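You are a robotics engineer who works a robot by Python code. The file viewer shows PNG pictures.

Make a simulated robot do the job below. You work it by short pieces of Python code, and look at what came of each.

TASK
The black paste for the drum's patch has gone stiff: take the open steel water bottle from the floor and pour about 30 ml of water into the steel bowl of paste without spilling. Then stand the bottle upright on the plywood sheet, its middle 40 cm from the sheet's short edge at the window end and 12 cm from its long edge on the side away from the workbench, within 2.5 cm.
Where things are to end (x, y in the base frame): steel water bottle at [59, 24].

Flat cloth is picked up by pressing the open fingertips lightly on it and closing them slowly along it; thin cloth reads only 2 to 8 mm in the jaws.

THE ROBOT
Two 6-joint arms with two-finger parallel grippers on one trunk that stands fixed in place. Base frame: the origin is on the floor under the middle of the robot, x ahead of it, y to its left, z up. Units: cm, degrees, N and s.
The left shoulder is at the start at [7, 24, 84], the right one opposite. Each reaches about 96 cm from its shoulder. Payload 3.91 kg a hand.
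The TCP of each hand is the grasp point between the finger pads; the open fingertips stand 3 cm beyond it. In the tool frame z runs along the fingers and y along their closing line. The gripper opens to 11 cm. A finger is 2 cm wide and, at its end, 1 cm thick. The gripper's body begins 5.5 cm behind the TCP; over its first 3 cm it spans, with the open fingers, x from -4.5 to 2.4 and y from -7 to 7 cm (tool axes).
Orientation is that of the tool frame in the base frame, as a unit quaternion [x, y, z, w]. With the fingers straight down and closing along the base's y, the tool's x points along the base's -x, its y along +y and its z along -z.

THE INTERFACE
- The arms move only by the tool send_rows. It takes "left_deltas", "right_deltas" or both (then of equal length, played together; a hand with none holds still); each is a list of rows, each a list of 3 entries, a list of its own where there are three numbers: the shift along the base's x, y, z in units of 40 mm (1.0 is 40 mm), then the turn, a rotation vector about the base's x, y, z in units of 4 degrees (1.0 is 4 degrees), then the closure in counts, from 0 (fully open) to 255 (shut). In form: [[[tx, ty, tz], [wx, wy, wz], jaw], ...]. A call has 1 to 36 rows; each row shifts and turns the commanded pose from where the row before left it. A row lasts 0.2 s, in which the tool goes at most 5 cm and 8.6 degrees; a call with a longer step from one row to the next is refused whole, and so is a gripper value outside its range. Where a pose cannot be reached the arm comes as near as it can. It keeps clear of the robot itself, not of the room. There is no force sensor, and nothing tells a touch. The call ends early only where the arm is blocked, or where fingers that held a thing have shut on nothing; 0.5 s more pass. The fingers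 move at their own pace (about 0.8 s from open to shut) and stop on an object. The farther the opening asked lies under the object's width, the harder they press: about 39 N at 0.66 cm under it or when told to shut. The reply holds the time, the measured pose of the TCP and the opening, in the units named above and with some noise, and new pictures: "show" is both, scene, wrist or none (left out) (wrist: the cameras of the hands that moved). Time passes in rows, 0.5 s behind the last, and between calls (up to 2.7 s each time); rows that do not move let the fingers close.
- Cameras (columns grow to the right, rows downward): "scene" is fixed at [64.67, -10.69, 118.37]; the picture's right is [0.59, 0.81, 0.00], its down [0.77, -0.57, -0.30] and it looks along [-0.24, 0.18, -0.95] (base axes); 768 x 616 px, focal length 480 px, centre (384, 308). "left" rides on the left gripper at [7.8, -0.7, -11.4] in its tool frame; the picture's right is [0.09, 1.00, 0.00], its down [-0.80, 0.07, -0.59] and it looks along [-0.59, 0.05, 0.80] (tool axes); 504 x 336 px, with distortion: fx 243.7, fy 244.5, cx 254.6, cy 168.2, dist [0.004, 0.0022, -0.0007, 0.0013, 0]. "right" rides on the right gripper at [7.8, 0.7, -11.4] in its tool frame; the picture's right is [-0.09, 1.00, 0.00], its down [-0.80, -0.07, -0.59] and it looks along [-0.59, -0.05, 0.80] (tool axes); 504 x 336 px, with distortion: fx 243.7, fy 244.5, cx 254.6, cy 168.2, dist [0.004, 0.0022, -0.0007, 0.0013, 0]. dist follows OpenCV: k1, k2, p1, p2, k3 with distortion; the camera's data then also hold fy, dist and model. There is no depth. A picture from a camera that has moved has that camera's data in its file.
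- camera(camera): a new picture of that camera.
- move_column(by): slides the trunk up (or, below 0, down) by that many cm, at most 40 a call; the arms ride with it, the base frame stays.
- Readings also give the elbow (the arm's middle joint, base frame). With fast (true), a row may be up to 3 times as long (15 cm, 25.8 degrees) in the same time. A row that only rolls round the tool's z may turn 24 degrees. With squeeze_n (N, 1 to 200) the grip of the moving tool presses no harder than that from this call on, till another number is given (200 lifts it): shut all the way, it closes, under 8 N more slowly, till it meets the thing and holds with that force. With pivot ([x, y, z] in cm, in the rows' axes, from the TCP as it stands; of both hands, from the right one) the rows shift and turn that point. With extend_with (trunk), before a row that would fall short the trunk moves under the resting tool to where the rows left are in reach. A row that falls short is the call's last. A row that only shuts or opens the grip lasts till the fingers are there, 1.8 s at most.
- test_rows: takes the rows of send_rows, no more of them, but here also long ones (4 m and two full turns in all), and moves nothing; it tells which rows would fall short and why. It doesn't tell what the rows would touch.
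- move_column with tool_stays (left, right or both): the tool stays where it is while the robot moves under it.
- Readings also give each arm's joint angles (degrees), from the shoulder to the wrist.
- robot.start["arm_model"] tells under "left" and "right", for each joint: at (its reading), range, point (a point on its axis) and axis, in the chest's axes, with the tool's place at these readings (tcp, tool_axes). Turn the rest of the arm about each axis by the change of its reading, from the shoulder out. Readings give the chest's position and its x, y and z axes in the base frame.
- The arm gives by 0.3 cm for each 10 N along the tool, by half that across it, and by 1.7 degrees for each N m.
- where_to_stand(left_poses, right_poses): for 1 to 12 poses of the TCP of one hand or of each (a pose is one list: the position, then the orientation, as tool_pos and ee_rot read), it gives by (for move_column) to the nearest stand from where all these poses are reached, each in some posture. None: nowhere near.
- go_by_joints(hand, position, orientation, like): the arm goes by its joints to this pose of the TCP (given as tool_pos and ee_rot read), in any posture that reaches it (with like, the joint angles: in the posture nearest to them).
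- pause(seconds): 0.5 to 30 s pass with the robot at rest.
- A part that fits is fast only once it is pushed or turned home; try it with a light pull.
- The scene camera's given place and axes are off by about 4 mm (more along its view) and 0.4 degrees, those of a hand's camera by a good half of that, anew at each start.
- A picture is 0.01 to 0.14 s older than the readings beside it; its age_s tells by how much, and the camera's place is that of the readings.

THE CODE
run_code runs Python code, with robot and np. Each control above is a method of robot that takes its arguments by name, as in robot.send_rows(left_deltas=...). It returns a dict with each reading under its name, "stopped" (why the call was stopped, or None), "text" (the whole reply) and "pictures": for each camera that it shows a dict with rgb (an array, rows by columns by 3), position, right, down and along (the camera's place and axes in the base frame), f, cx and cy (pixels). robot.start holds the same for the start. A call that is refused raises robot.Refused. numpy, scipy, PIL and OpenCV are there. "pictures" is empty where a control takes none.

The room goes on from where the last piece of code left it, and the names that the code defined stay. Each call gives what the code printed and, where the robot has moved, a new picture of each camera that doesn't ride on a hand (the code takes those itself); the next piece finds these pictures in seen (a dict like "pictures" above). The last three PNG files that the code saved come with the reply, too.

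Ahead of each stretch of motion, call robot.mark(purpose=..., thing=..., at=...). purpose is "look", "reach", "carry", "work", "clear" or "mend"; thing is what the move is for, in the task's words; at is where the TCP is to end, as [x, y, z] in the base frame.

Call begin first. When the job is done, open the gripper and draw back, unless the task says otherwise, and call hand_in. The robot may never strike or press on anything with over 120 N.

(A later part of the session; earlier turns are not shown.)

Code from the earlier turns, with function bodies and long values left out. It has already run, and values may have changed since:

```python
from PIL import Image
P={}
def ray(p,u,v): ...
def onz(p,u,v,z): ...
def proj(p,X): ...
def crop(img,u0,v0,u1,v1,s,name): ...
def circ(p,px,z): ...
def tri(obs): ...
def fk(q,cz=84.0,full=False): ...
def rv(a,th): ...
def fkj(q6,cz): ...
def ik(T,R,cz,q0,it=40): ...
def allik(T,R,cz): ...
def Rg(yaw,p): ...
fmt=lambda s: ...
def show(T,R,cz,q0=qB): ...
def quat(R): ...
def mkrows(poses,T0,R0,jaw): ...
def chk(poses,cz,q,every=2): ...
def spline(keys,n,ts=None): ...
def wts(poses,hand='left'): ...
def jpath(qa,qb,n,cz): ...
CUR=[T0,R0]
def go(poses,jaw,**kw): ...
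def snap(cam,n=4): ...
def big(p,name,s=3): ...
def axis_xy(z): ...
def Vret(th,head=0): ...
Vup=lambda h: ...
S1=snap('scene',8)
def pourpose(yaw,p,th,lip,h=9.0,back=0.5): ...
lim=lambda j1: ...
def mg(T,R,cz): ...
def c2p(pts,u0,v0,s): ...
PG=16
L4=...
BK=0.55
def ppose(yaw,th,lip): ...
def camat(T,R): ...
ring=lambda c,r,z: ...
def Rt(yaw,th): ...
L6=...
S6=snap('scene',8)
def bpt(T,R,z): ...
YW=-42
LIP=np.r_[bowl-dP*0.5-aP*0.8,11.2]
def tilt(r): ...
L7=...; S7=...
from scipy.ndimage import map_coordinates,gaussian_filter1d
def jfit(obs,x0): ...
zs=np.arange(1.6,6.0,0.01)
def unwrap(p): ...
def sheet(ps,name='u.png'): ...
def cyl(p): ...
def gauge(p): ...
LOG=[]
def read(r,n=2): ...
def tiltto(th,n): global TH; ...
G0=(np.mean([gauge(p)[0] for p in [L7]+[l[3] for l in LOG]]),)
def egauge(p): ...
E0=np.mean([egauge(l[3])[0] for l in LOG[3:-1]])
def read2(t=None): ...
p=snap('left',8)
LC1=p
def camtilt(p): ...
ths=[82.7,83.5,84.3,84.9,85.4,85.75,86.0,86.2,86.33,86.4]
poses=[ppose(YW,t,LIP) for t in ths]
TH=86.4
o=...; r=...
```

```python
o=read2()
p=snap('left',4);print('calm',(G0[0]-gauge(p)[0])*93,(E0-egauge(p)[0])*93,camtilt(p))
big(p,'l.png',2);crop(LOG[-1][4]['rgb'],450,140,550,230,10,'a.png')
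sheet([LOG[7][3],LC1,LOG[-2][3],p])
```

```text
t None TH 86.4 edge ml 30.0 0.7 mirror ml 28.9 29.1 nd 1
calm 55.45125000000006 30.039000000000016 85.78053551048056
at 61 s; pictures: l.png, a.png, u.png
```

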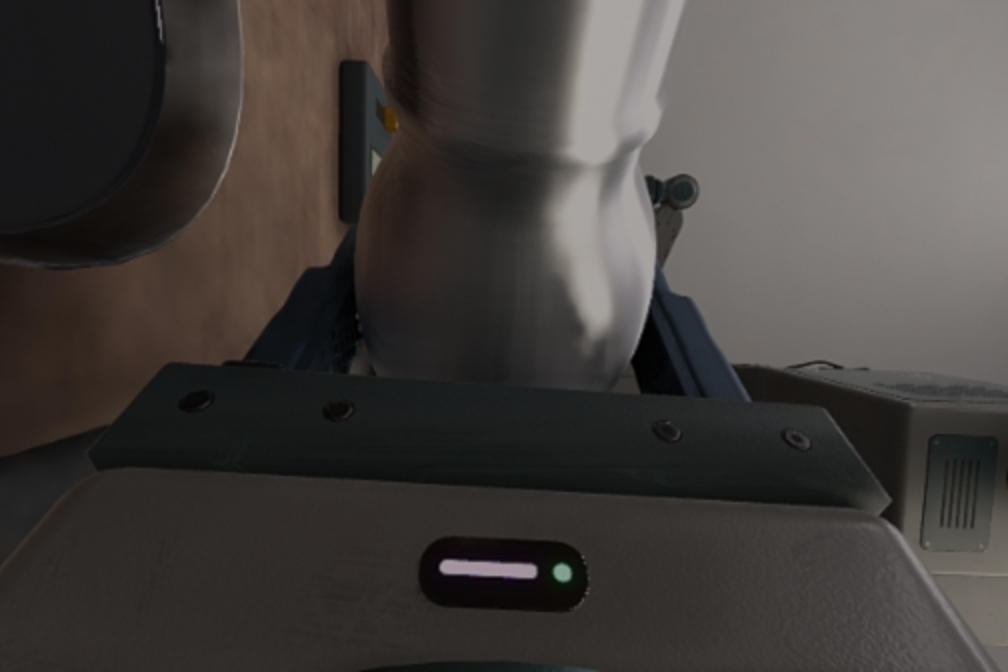

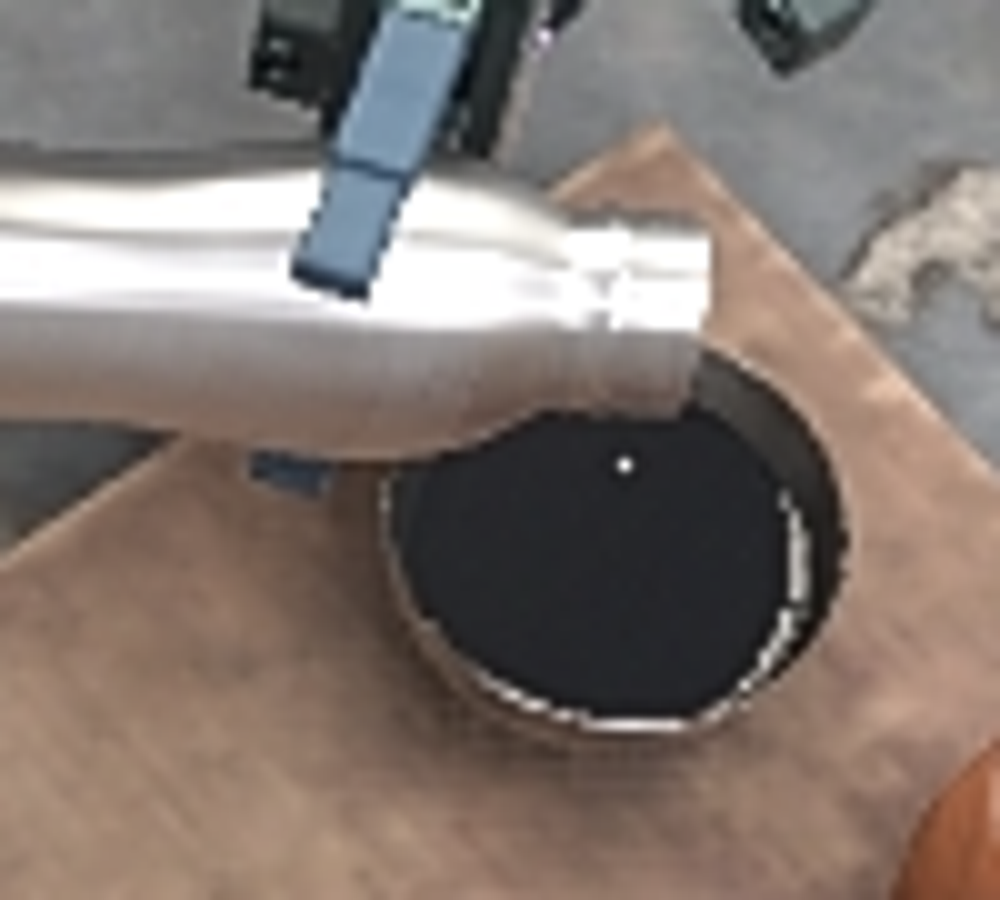

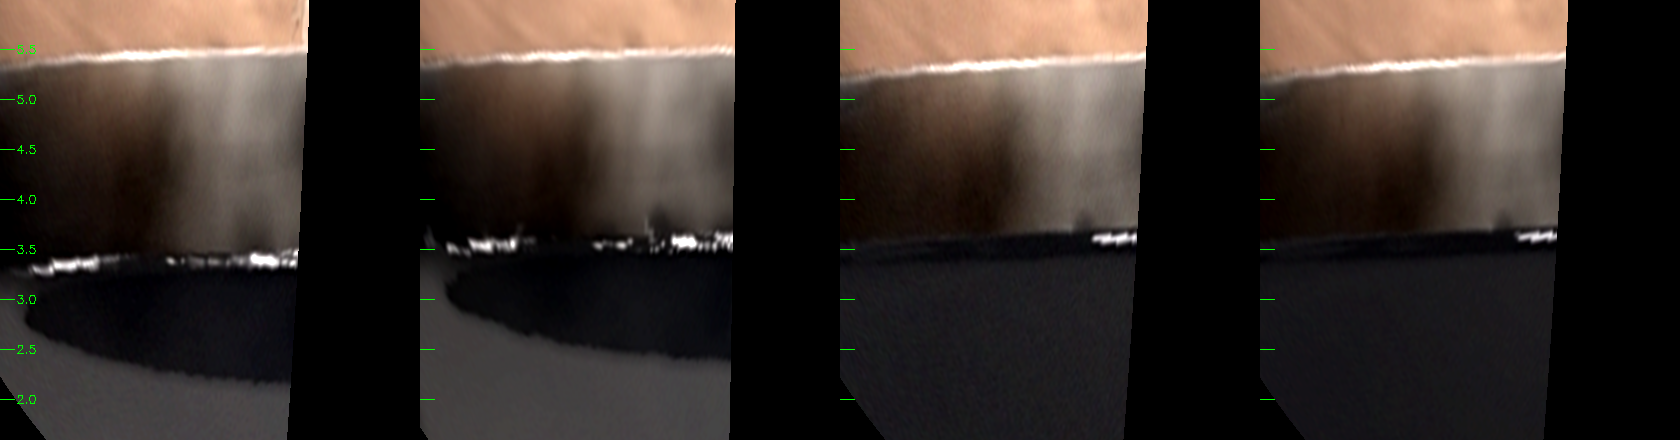

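```python
o=read2()
poses=[ppose(YW,t,LIP) for t in (85,82.5,80)]
robot.mark(purpose='work',thing='pour water into the steel bowl of paste',at=poses[-1][0].tolist())
r=go(poses,255);TH=80
o=read2(r['time'])
p=snap('left',4);print('calm',(G0[0]-gauge(p)[0])*93,(E0-egauge(p)[0])*93,(egauge(L7)[0]-egauge(p)[0])*93)
big(p,'l.png',2);crop(LOG[-1][4]['rgb'],450,140,550,230,10,'a.png')
sheet([L7,LC1,p])
```

```text
t None TH 86.4 edge ml 29.6 1.0 mirror ml 41.0 32.4 nd 1
t 62.5 stopped None pos [23.08, 51.4, 12.19] err [ 0.05 -0.22  0.05] [ 0.26 -0.14  0.06] w 7.73 q [-15.9, 37.9, 0.0, 37.2, 142.2, -99.0, 118.0] chest [0.02, -0.03, 73.04]
t 62.5 TH 80 edge ml 31.0 1.4 mirror ml 32.7 28.8 nd 0
calm 9.881250000000016 31.433999999999987 31.155000000000058
at 63 s; pictures: scene, l.png, a.png, u.png
```

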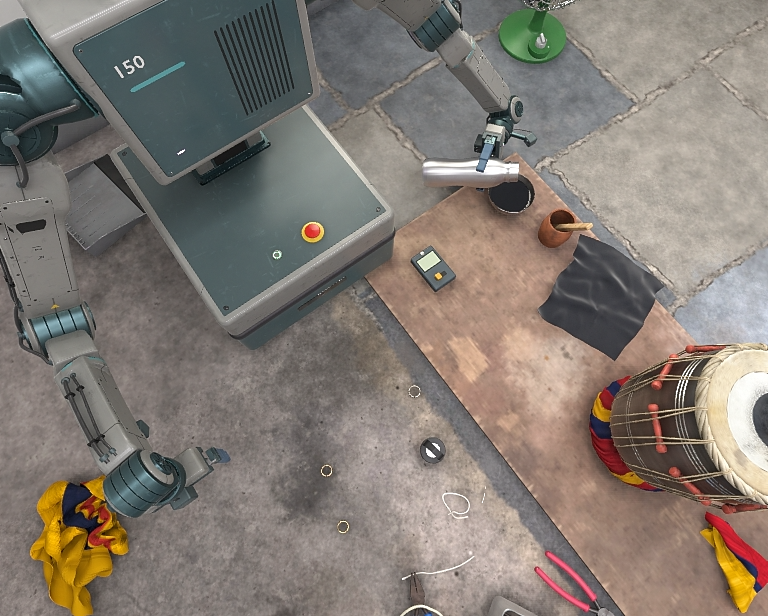

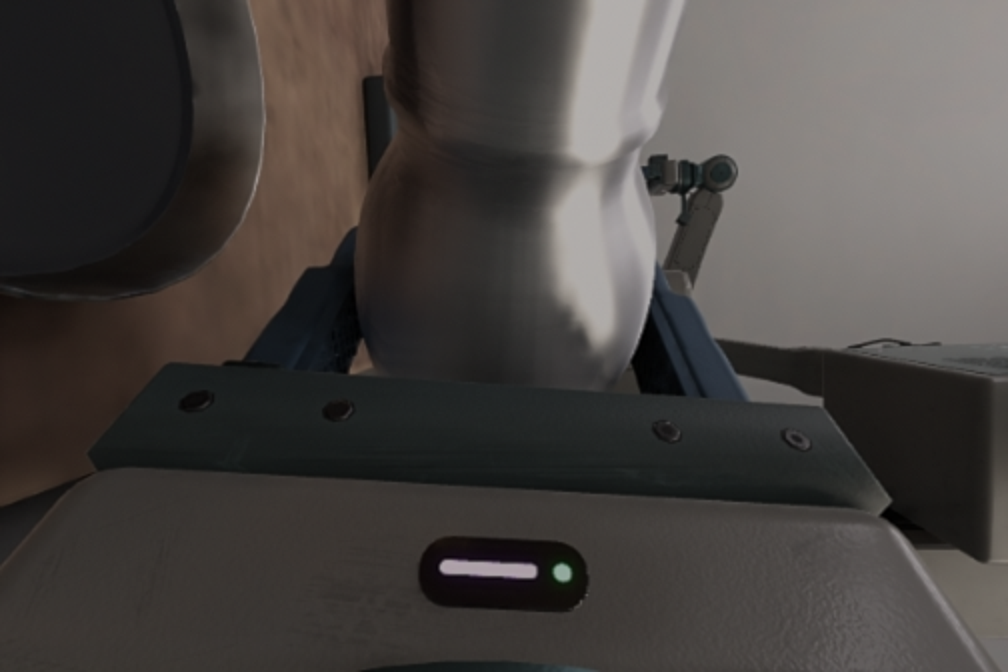

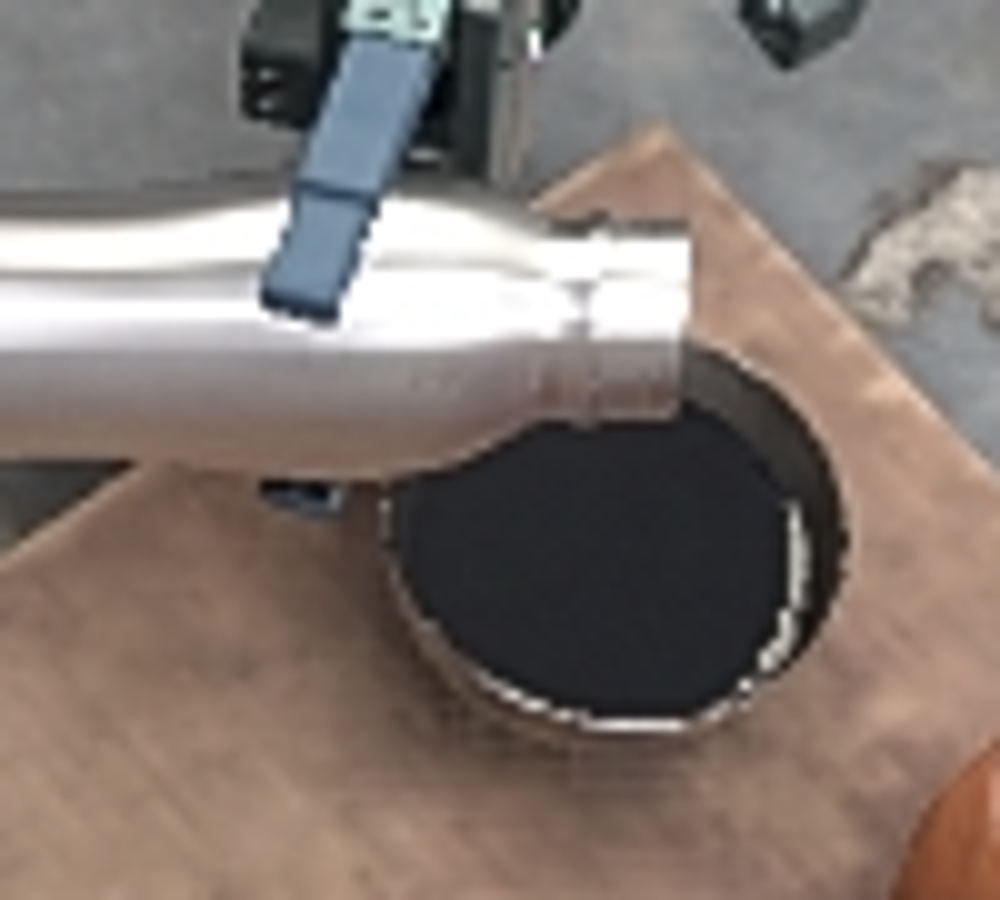

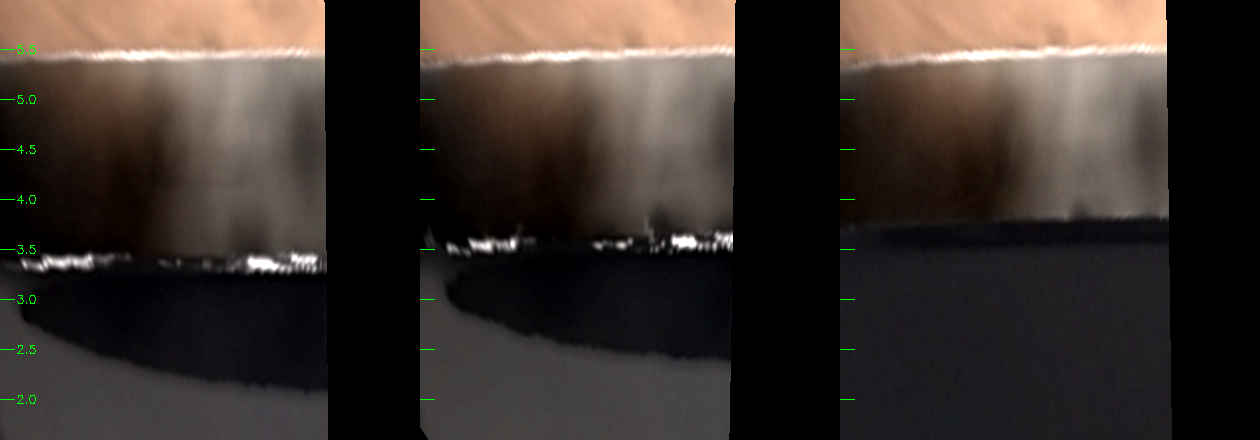

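```python
YP=-58;aQ=np.array([np.cos(np.radians(YP)),np.sin(np.radians(YP))])
xy=np.array([59.15,23.95])-aQ*BK
keys=[[*CUR[0],YW,80],[24,49,20.5,-53,48],[33,41,24.5,-58,12],[49,30,23.5,YP,0],[*xy,19.5,YP,0]]
K=spline(keys,30,[0,0.27,0.52,0.76,1])
pc=[(k[:3],Rt(k[3],k[4])) for k in K]
chk(pc,73,[-16,38,37,142,-99,118],4)
print([bpt(T,R,0).round().tolist() for T,R in pc[::3]])
rows=mkrows(pc,*CUR,255)
print(max(np.linalg.norm(x[0])*4 for x in rows),max(np.linalg.norm(x[1])*4 for x in rows))
tr=robot.test_rows(left_deltas=mkrows(pc+[([*xy,15.8],Rg(YP,PG))],*CUR,255))['text'];print(tr)
if tr.startswith('every'):
    robot.mark(purpose='carry',thing='steel water bottle',at=[*xy.tolist(),16.3])
    r=go(pc,255)
    L8=snap('left',4);big(L8,'l.png');S8=snap('scene',4);crop(S8['rgb'],400,140,600,420,5,'a.png')
```

```text
0 [23.  51.6 12.8] True [-17  39  40 143 -98 117] m 16.8 elb [-1. 50. 42.] wr [13. 68. 14.]
4 [23.2 51.  16.5] True [-25  44  55 145 -91 110] m 18.8 elb [-4. 52. 45.] wr [15. 68. 19.]
8 [23.9 49.2 20.2] True [-34  50  70 149 -81  96] m 15.4 elb [-6. 55. 50.] wr [16. 66. 24.]
12 [28.2 44.9 23.5] True [-38  54  85 149 -65  77] m 14.5 elb [-6. 57. 53.] wr [20. 61. 28.]
16 [36.7 38.2 24.4] True [-27  46  91 133 -56  77] m 31.0 elb [-4. 53. 47.] wr [28. 54. 30.]
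20 [48.  30.6 23.6] True [ -9  30  87 108 -58  87] m 52.8 elb [ 3. 44. 38.] wr [38. 46. 29.]
24 [54.6 26.7 22. ] True [  1  21  79  98 -61  88] m 44.3 elb [10. 39. 35.] wr [45. 42. 27.]
28 [58.3 24.7 19.9] True [  7  17  70  95 -62  85] m 40.0 elb [14. 36. 34.] wr [49. 40. 25.]
29 [58.9 24.4 19.5] True [  8  16  68  95 -62  84] m 39.5 elb [15. 36. 34.] wr [49. 40. 25.]
[[13.0, 40.0, 10.0], [13.0, 41.0, 10.0], [14.0, 41.0, 10.0], [16.0, 42.0, 10.0], [23.0, 41.0, 10.0], [32.0, 38.0, 9.0], [42.0, 33.0, 9.0], [50.0, 29.0, 8.0], [55.0, 26.0, 7.0], [58.0, 25.0, 5.0]]
3.6785568620912 6.815096296467525
every row is in reach
t 71.0 stopped None pos [58.74, 24.16, 19.5] err [-0.12 -0.26  0.  ] [0.02 0.25 0.1 ] w 7.73 q [8.2, 16.4, 0.0, 68.6, 94.9, -61.9, 84.4] chest [0.09, -0.06, 72.89]
at 71 s; pictures: scene, l.png, a.png
```

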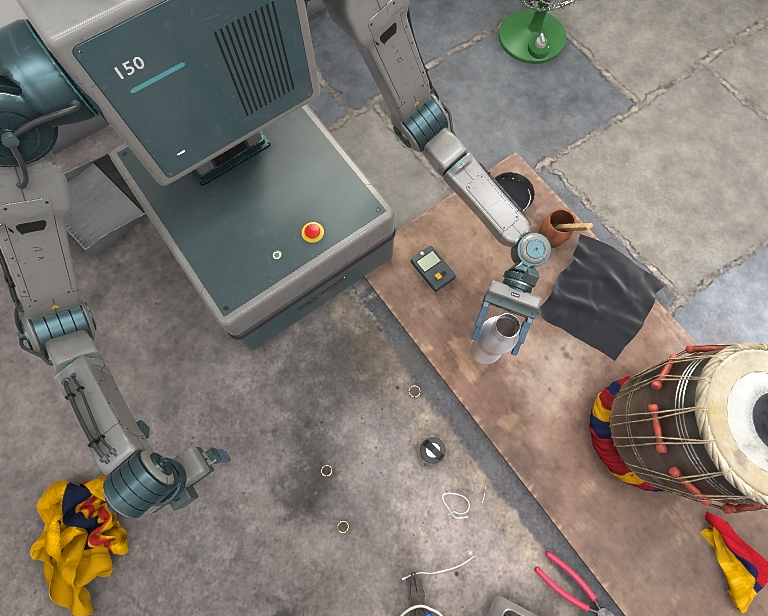

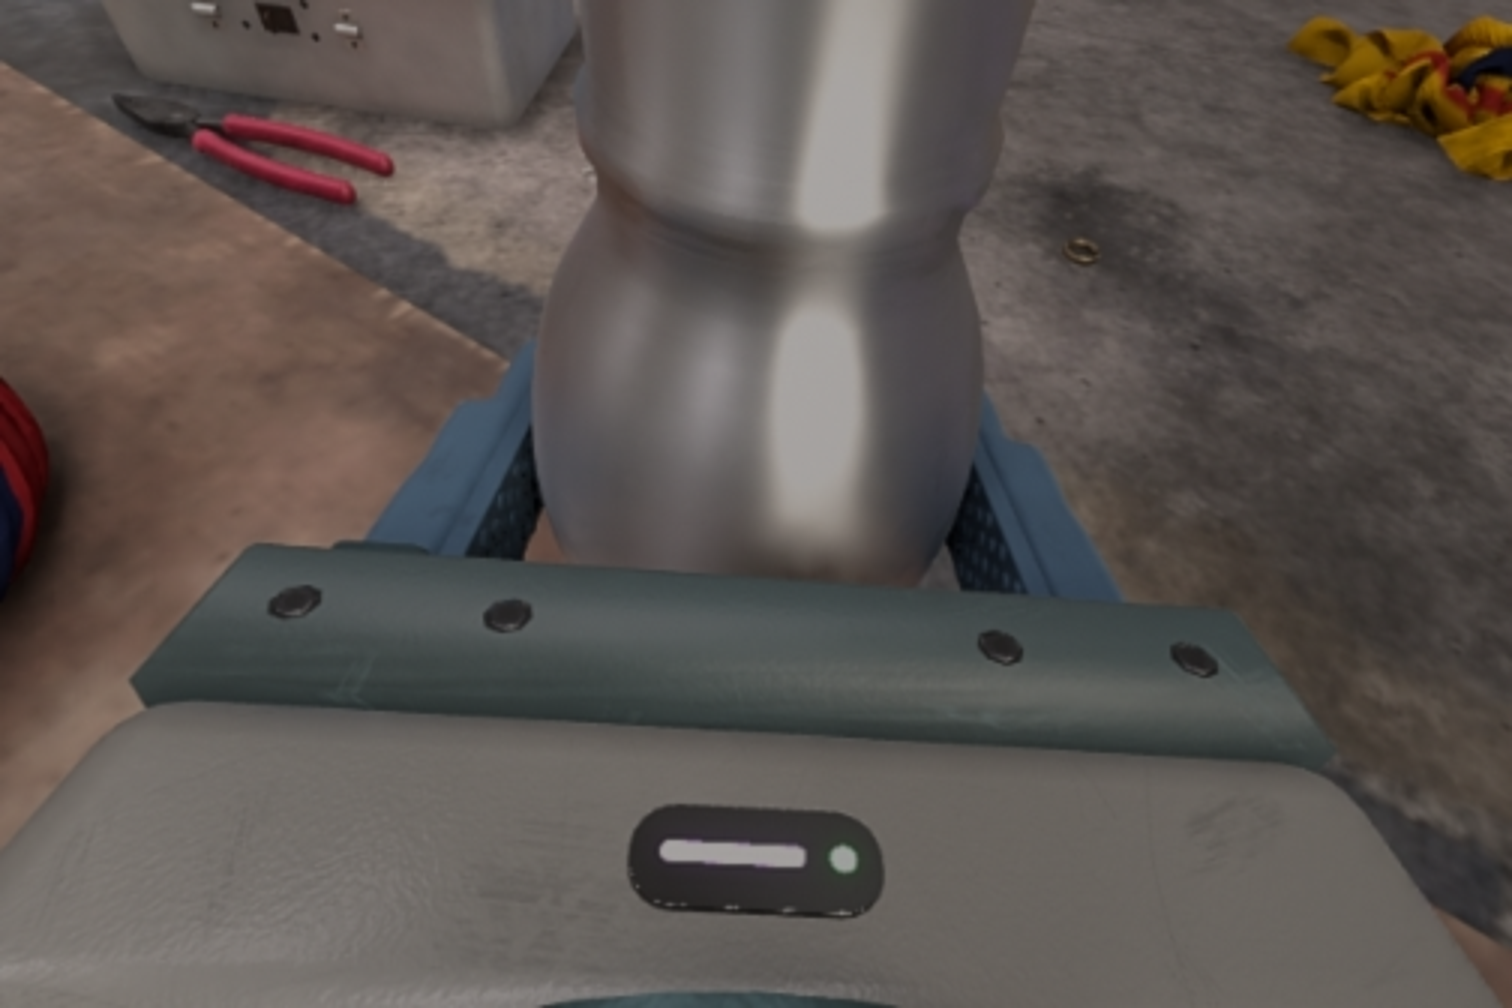

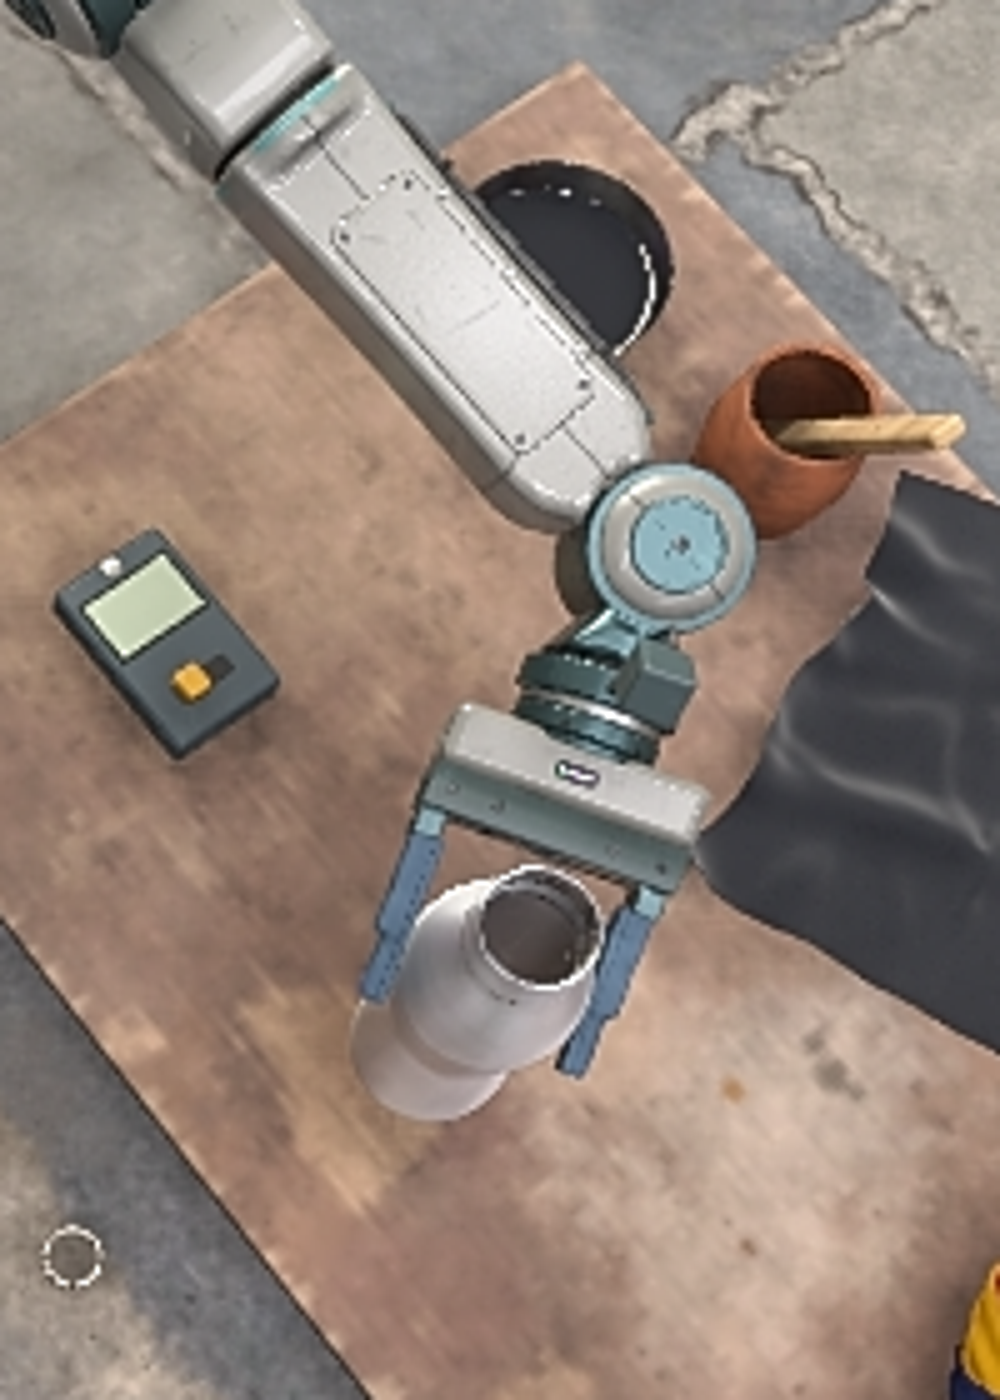

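```python
from scipy.ndimage import gaussian_filter
def ortho(p,x0,x1,y0,y1,z,dx=0,dy=0):
    X,Y=np.meshgrid(np.arange(x0,x1,0.15)+dx,np.arange(y0,y1,0.15)+dy)
    uv=proj(p,np.c_[X.ravel(),Y.ravel(),np.full(X.size,z)])-.5
    g=map_coordinates(p['rgb'].astype(float).mean(2),[uv[:,1],uv[:,0]],order=1).reshape(X.shape)
    g=gaussian_filter(g,1.3)-gaussian_filter(g,10);return (g-g.mean())/g.std()
def sweep(p,s,box):
    c=np.array([(box[0]+box[1])/2,(box[2]+box[3])/2]);e=(c-p['position'][:2])/p['position'][2]-(c-s['position'][:2])/s['position'][2];e/=np.linalg.norm(e);n=np.array([-e[1],e[0]])
    best=max(((ortho(p,*box,z)*ortho(s,*box,z,*(n*t))).mean(),z,t) for z in np.arange(-1.5,3,0.1) for t in np.arange(-1,1.01,0.2))
    return np.round(best,2)
print('ply',sweep(L8,S8,(78,92,12.5,20)),sweep(L8,S8,(76,90,9,14)))
print('floor',sweep(L8,S8,(80,90,-1,8)),sweep(L8,S8,(42,54,-8,5)),sweep(L8,S8,(50,62,-26,-12)))
print('L6 ply',sweep(L6,S6,(36,50,38,48)),'start ply',sweep(P['left'],S1,(50,70,18,30)),'start floor',sweep(P['left'],S1,(52,70,2,9)))
for u,v in [(516,152),(400,229),(365,277),(470,414),(615,616)]:print(onz(S8,u,v,1).round(1))
```

```text
ply [ 0.77  0.9  -0.6 ] [ 0.62  0.9  -0.6 ]
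floor [ 0.43 -0.9   1.  ] [ 0.72 -0.4  -0.4 ] [ 0.53  0.1  -0.6 ]
L6 ply [ 0.33  0.7  -0.4 ] start ply [ 0.25 -1.    0.2 ] start floor [ 0.23 -0.2  -0.6 ]
[19.6 69.2  1. ]
[19.4 28.   1. ]
[25.1 12.2  1. ]
[68.5 12.   1. ]
[119.5  10.1   1. ]
at 71 s; pictures: none, as the robot has not moved
```

```python
RP=Rg(YP,PG);xy2=xy+[0.15,0.25]
pp=[([*(xy+(xy2-xy)*s),z],RP) for s,z in [(0.5,18.6),(1,17.6),(1,16.95),(1,16.55),(1,16.3),(1,16.12)]]
robot.mark(purpose='carry',thing='steel water bottle',at=[*xy2.tolist(),16.12])
r=go(pp,255)
L9=snap('left',4);big(L9,'l.png',2);S9=snap('scene',4);crop(S9['rgb'],450,290,550,390,9,'a.png')
print(sweep(L9,S9,(76,90,10,18)))
```

```text
t 72.7 stopped None pos [58.99, 24.65, 16.33] err [-0.02 -0.02  0.21] [-0.06  0.11  0.09] w 7.73 q [10.4, 15.4, 0.0, 60.5, 97.0, -62.7, 77.7] chest [0.07, -0.07, 72.9]
[ 0.68  1.   -0.6 ]
at 73 s; pictures: scene, l.png, a.png
```

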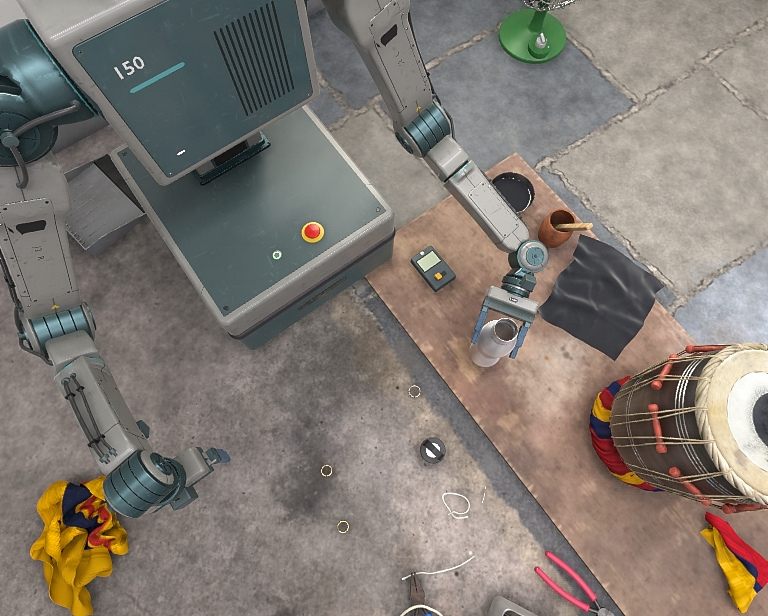

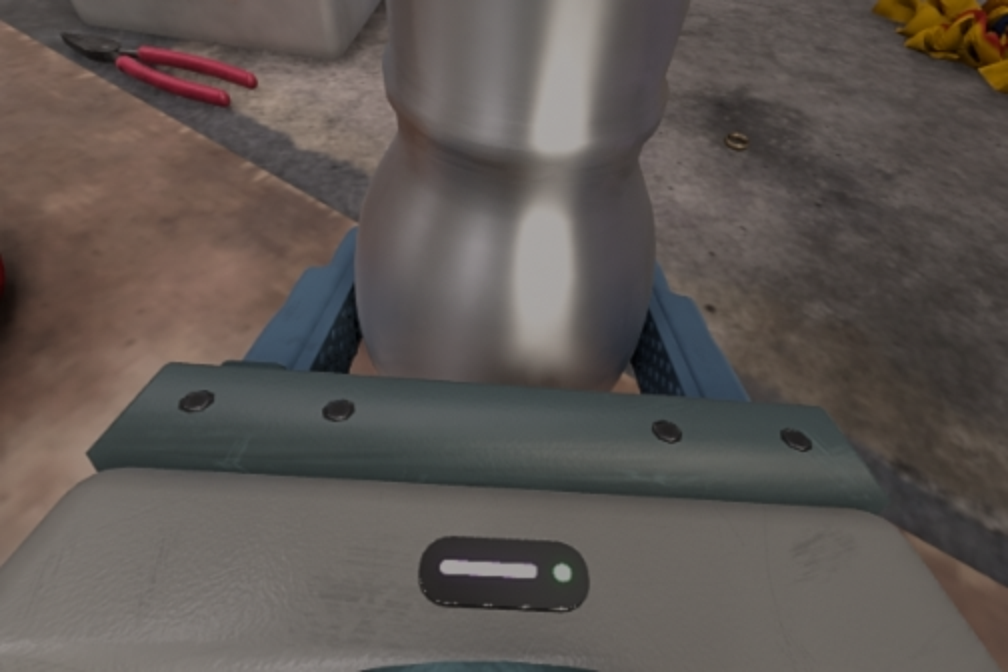

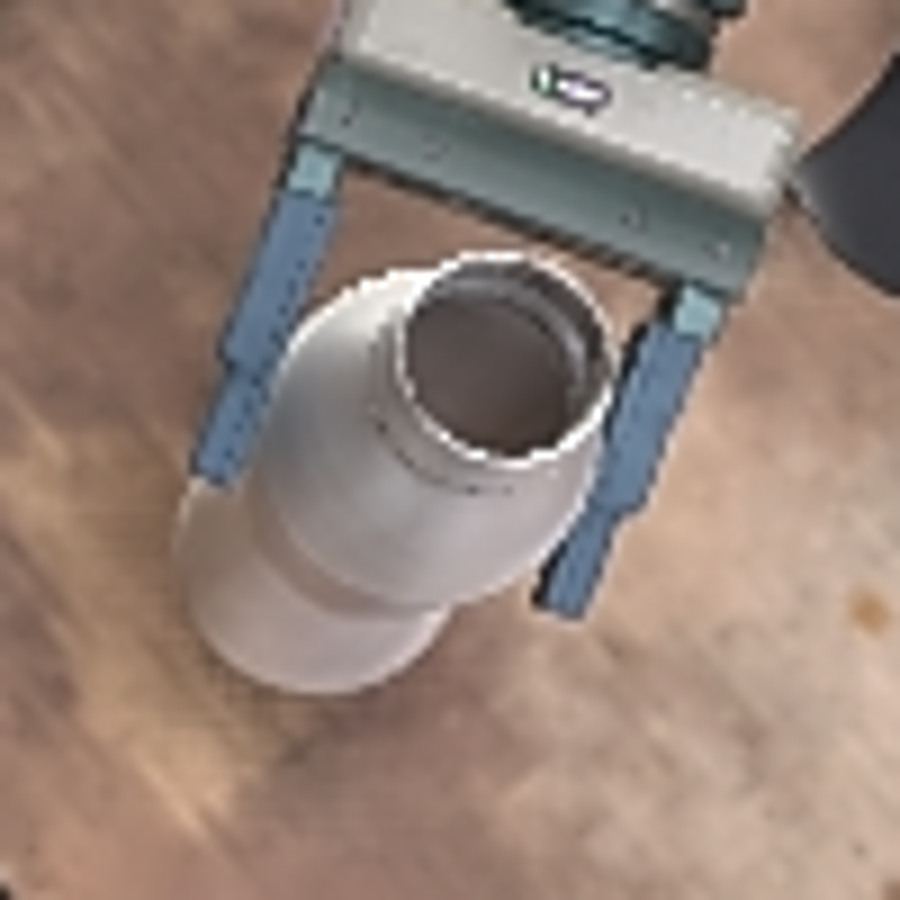

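```python
Tn=CUR[0].copy()
pp=[(Tn,RP),(Tn,RP)]+[(Tn+np.r_[-aQ*b,h],RP) for b,h in [(0.8,0.3),(2.5,1),(5,2.5),(7.5,4.8),(9.5,7.6),(11,10.5),(11.8,12.8),(12,14)]]
jw=[66]+[0]*9
tr=robot.test_rows(left_deltas=mkrows(pp,*CUR,jw))['text'];print(tr)
if tr.startswith('every'):
    robot.mark(purpose='clear',thing='steel water bottle',at=pp[-1][0].tolist())
    r=go(pp,jw)
    LA=snap('left',4);big(LA,'l.png',2);SA=snap('scene',4);crop(SA['rgb'],450,290,550,390,9,'a.png')
    Image.fromarray(np.hstack([S1['rgb'][120:260,430:600],SA['rgb'][120:260,430:600]])).resize((1360,560),Image.BICUBIC).save('b.png')
    print(circ(SA,c2p([(400,355),(505,252),(614,362),(510,460),(430,283),(583,432)],450,290,9)+.5,24.6))
```

```text
every row is in reach
t 76.3 stopped None pos [52.7, 34.72, 30.1] err [ 0.05 -0.12 -0.02] [0.14 0.08 0.26] w 11.01 q [-2.9, 36.2, 0.0, 87.9, 110.2, -59.1, 94.4] chest [0.04, -0.04, 72.89]
(array([59.18, 24.  ,  2.38]), np.float64(0.05))
at 76 s; pictures: scene, l.png, a.png, b.png
```

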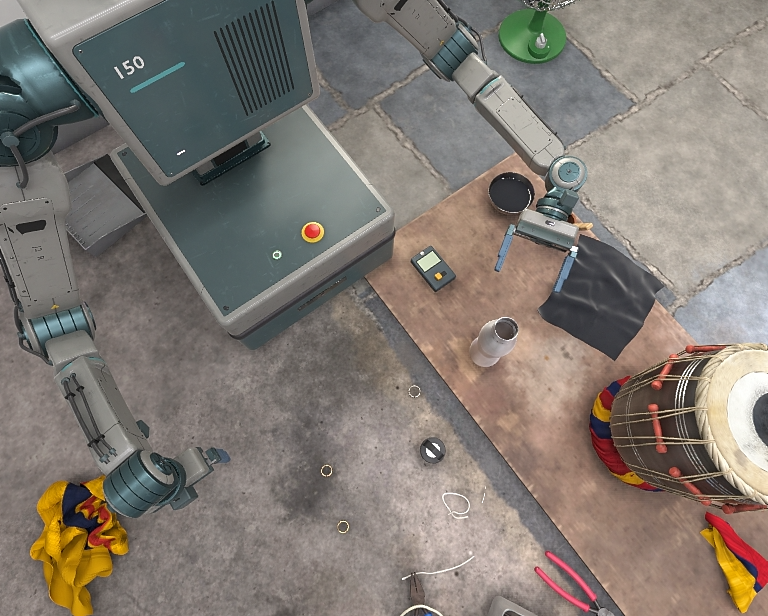

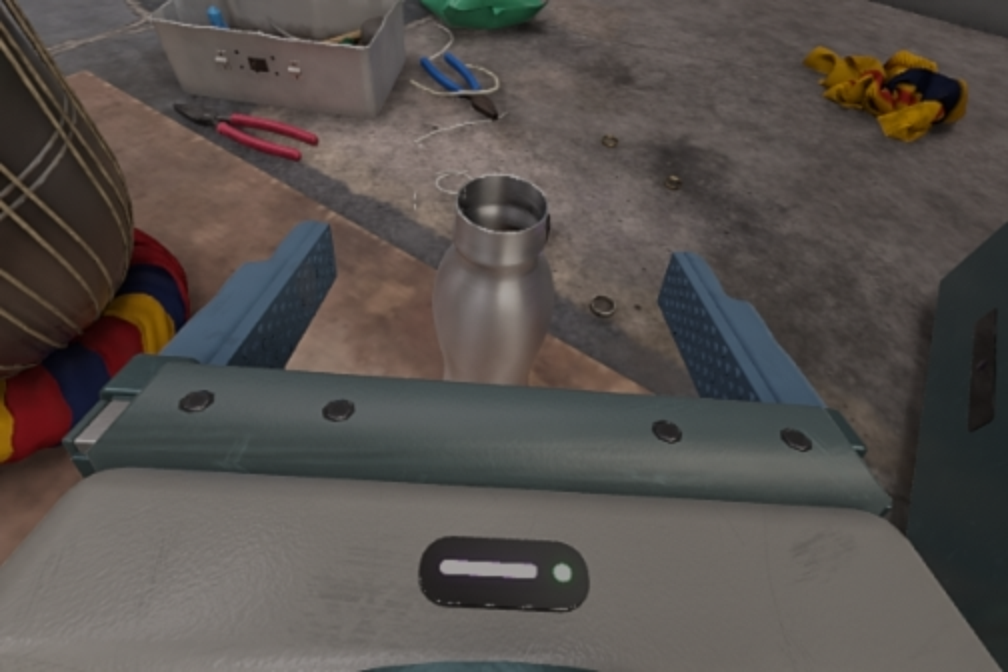

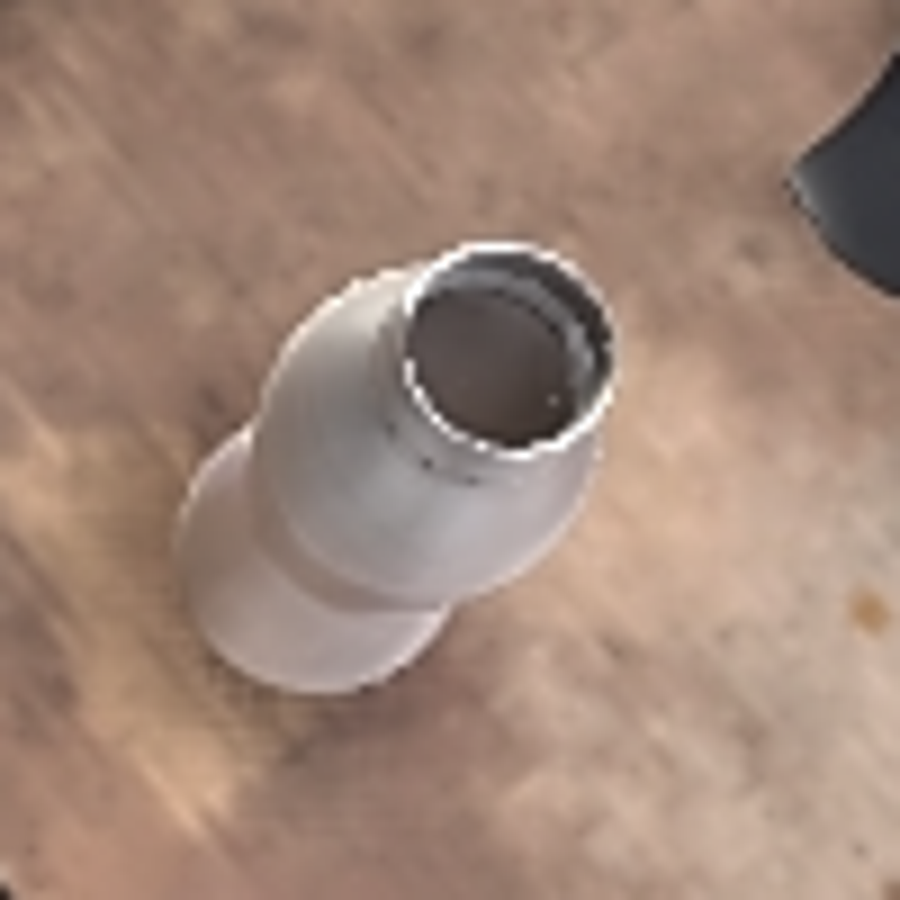

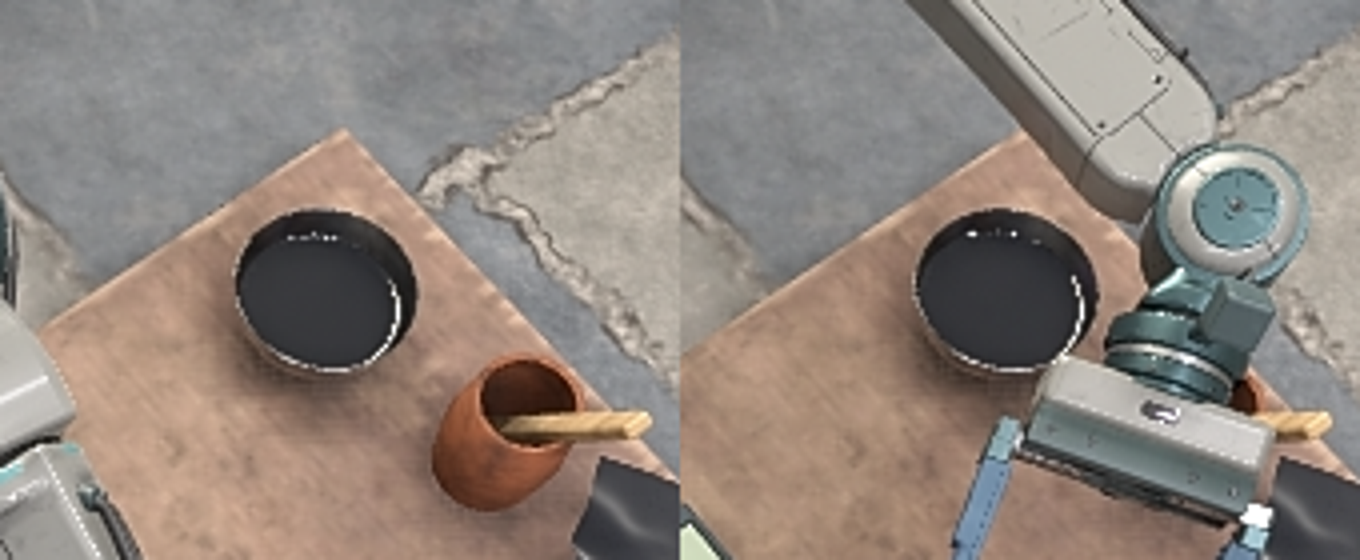

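Request:
hand_in()

```text
Handed in.
```

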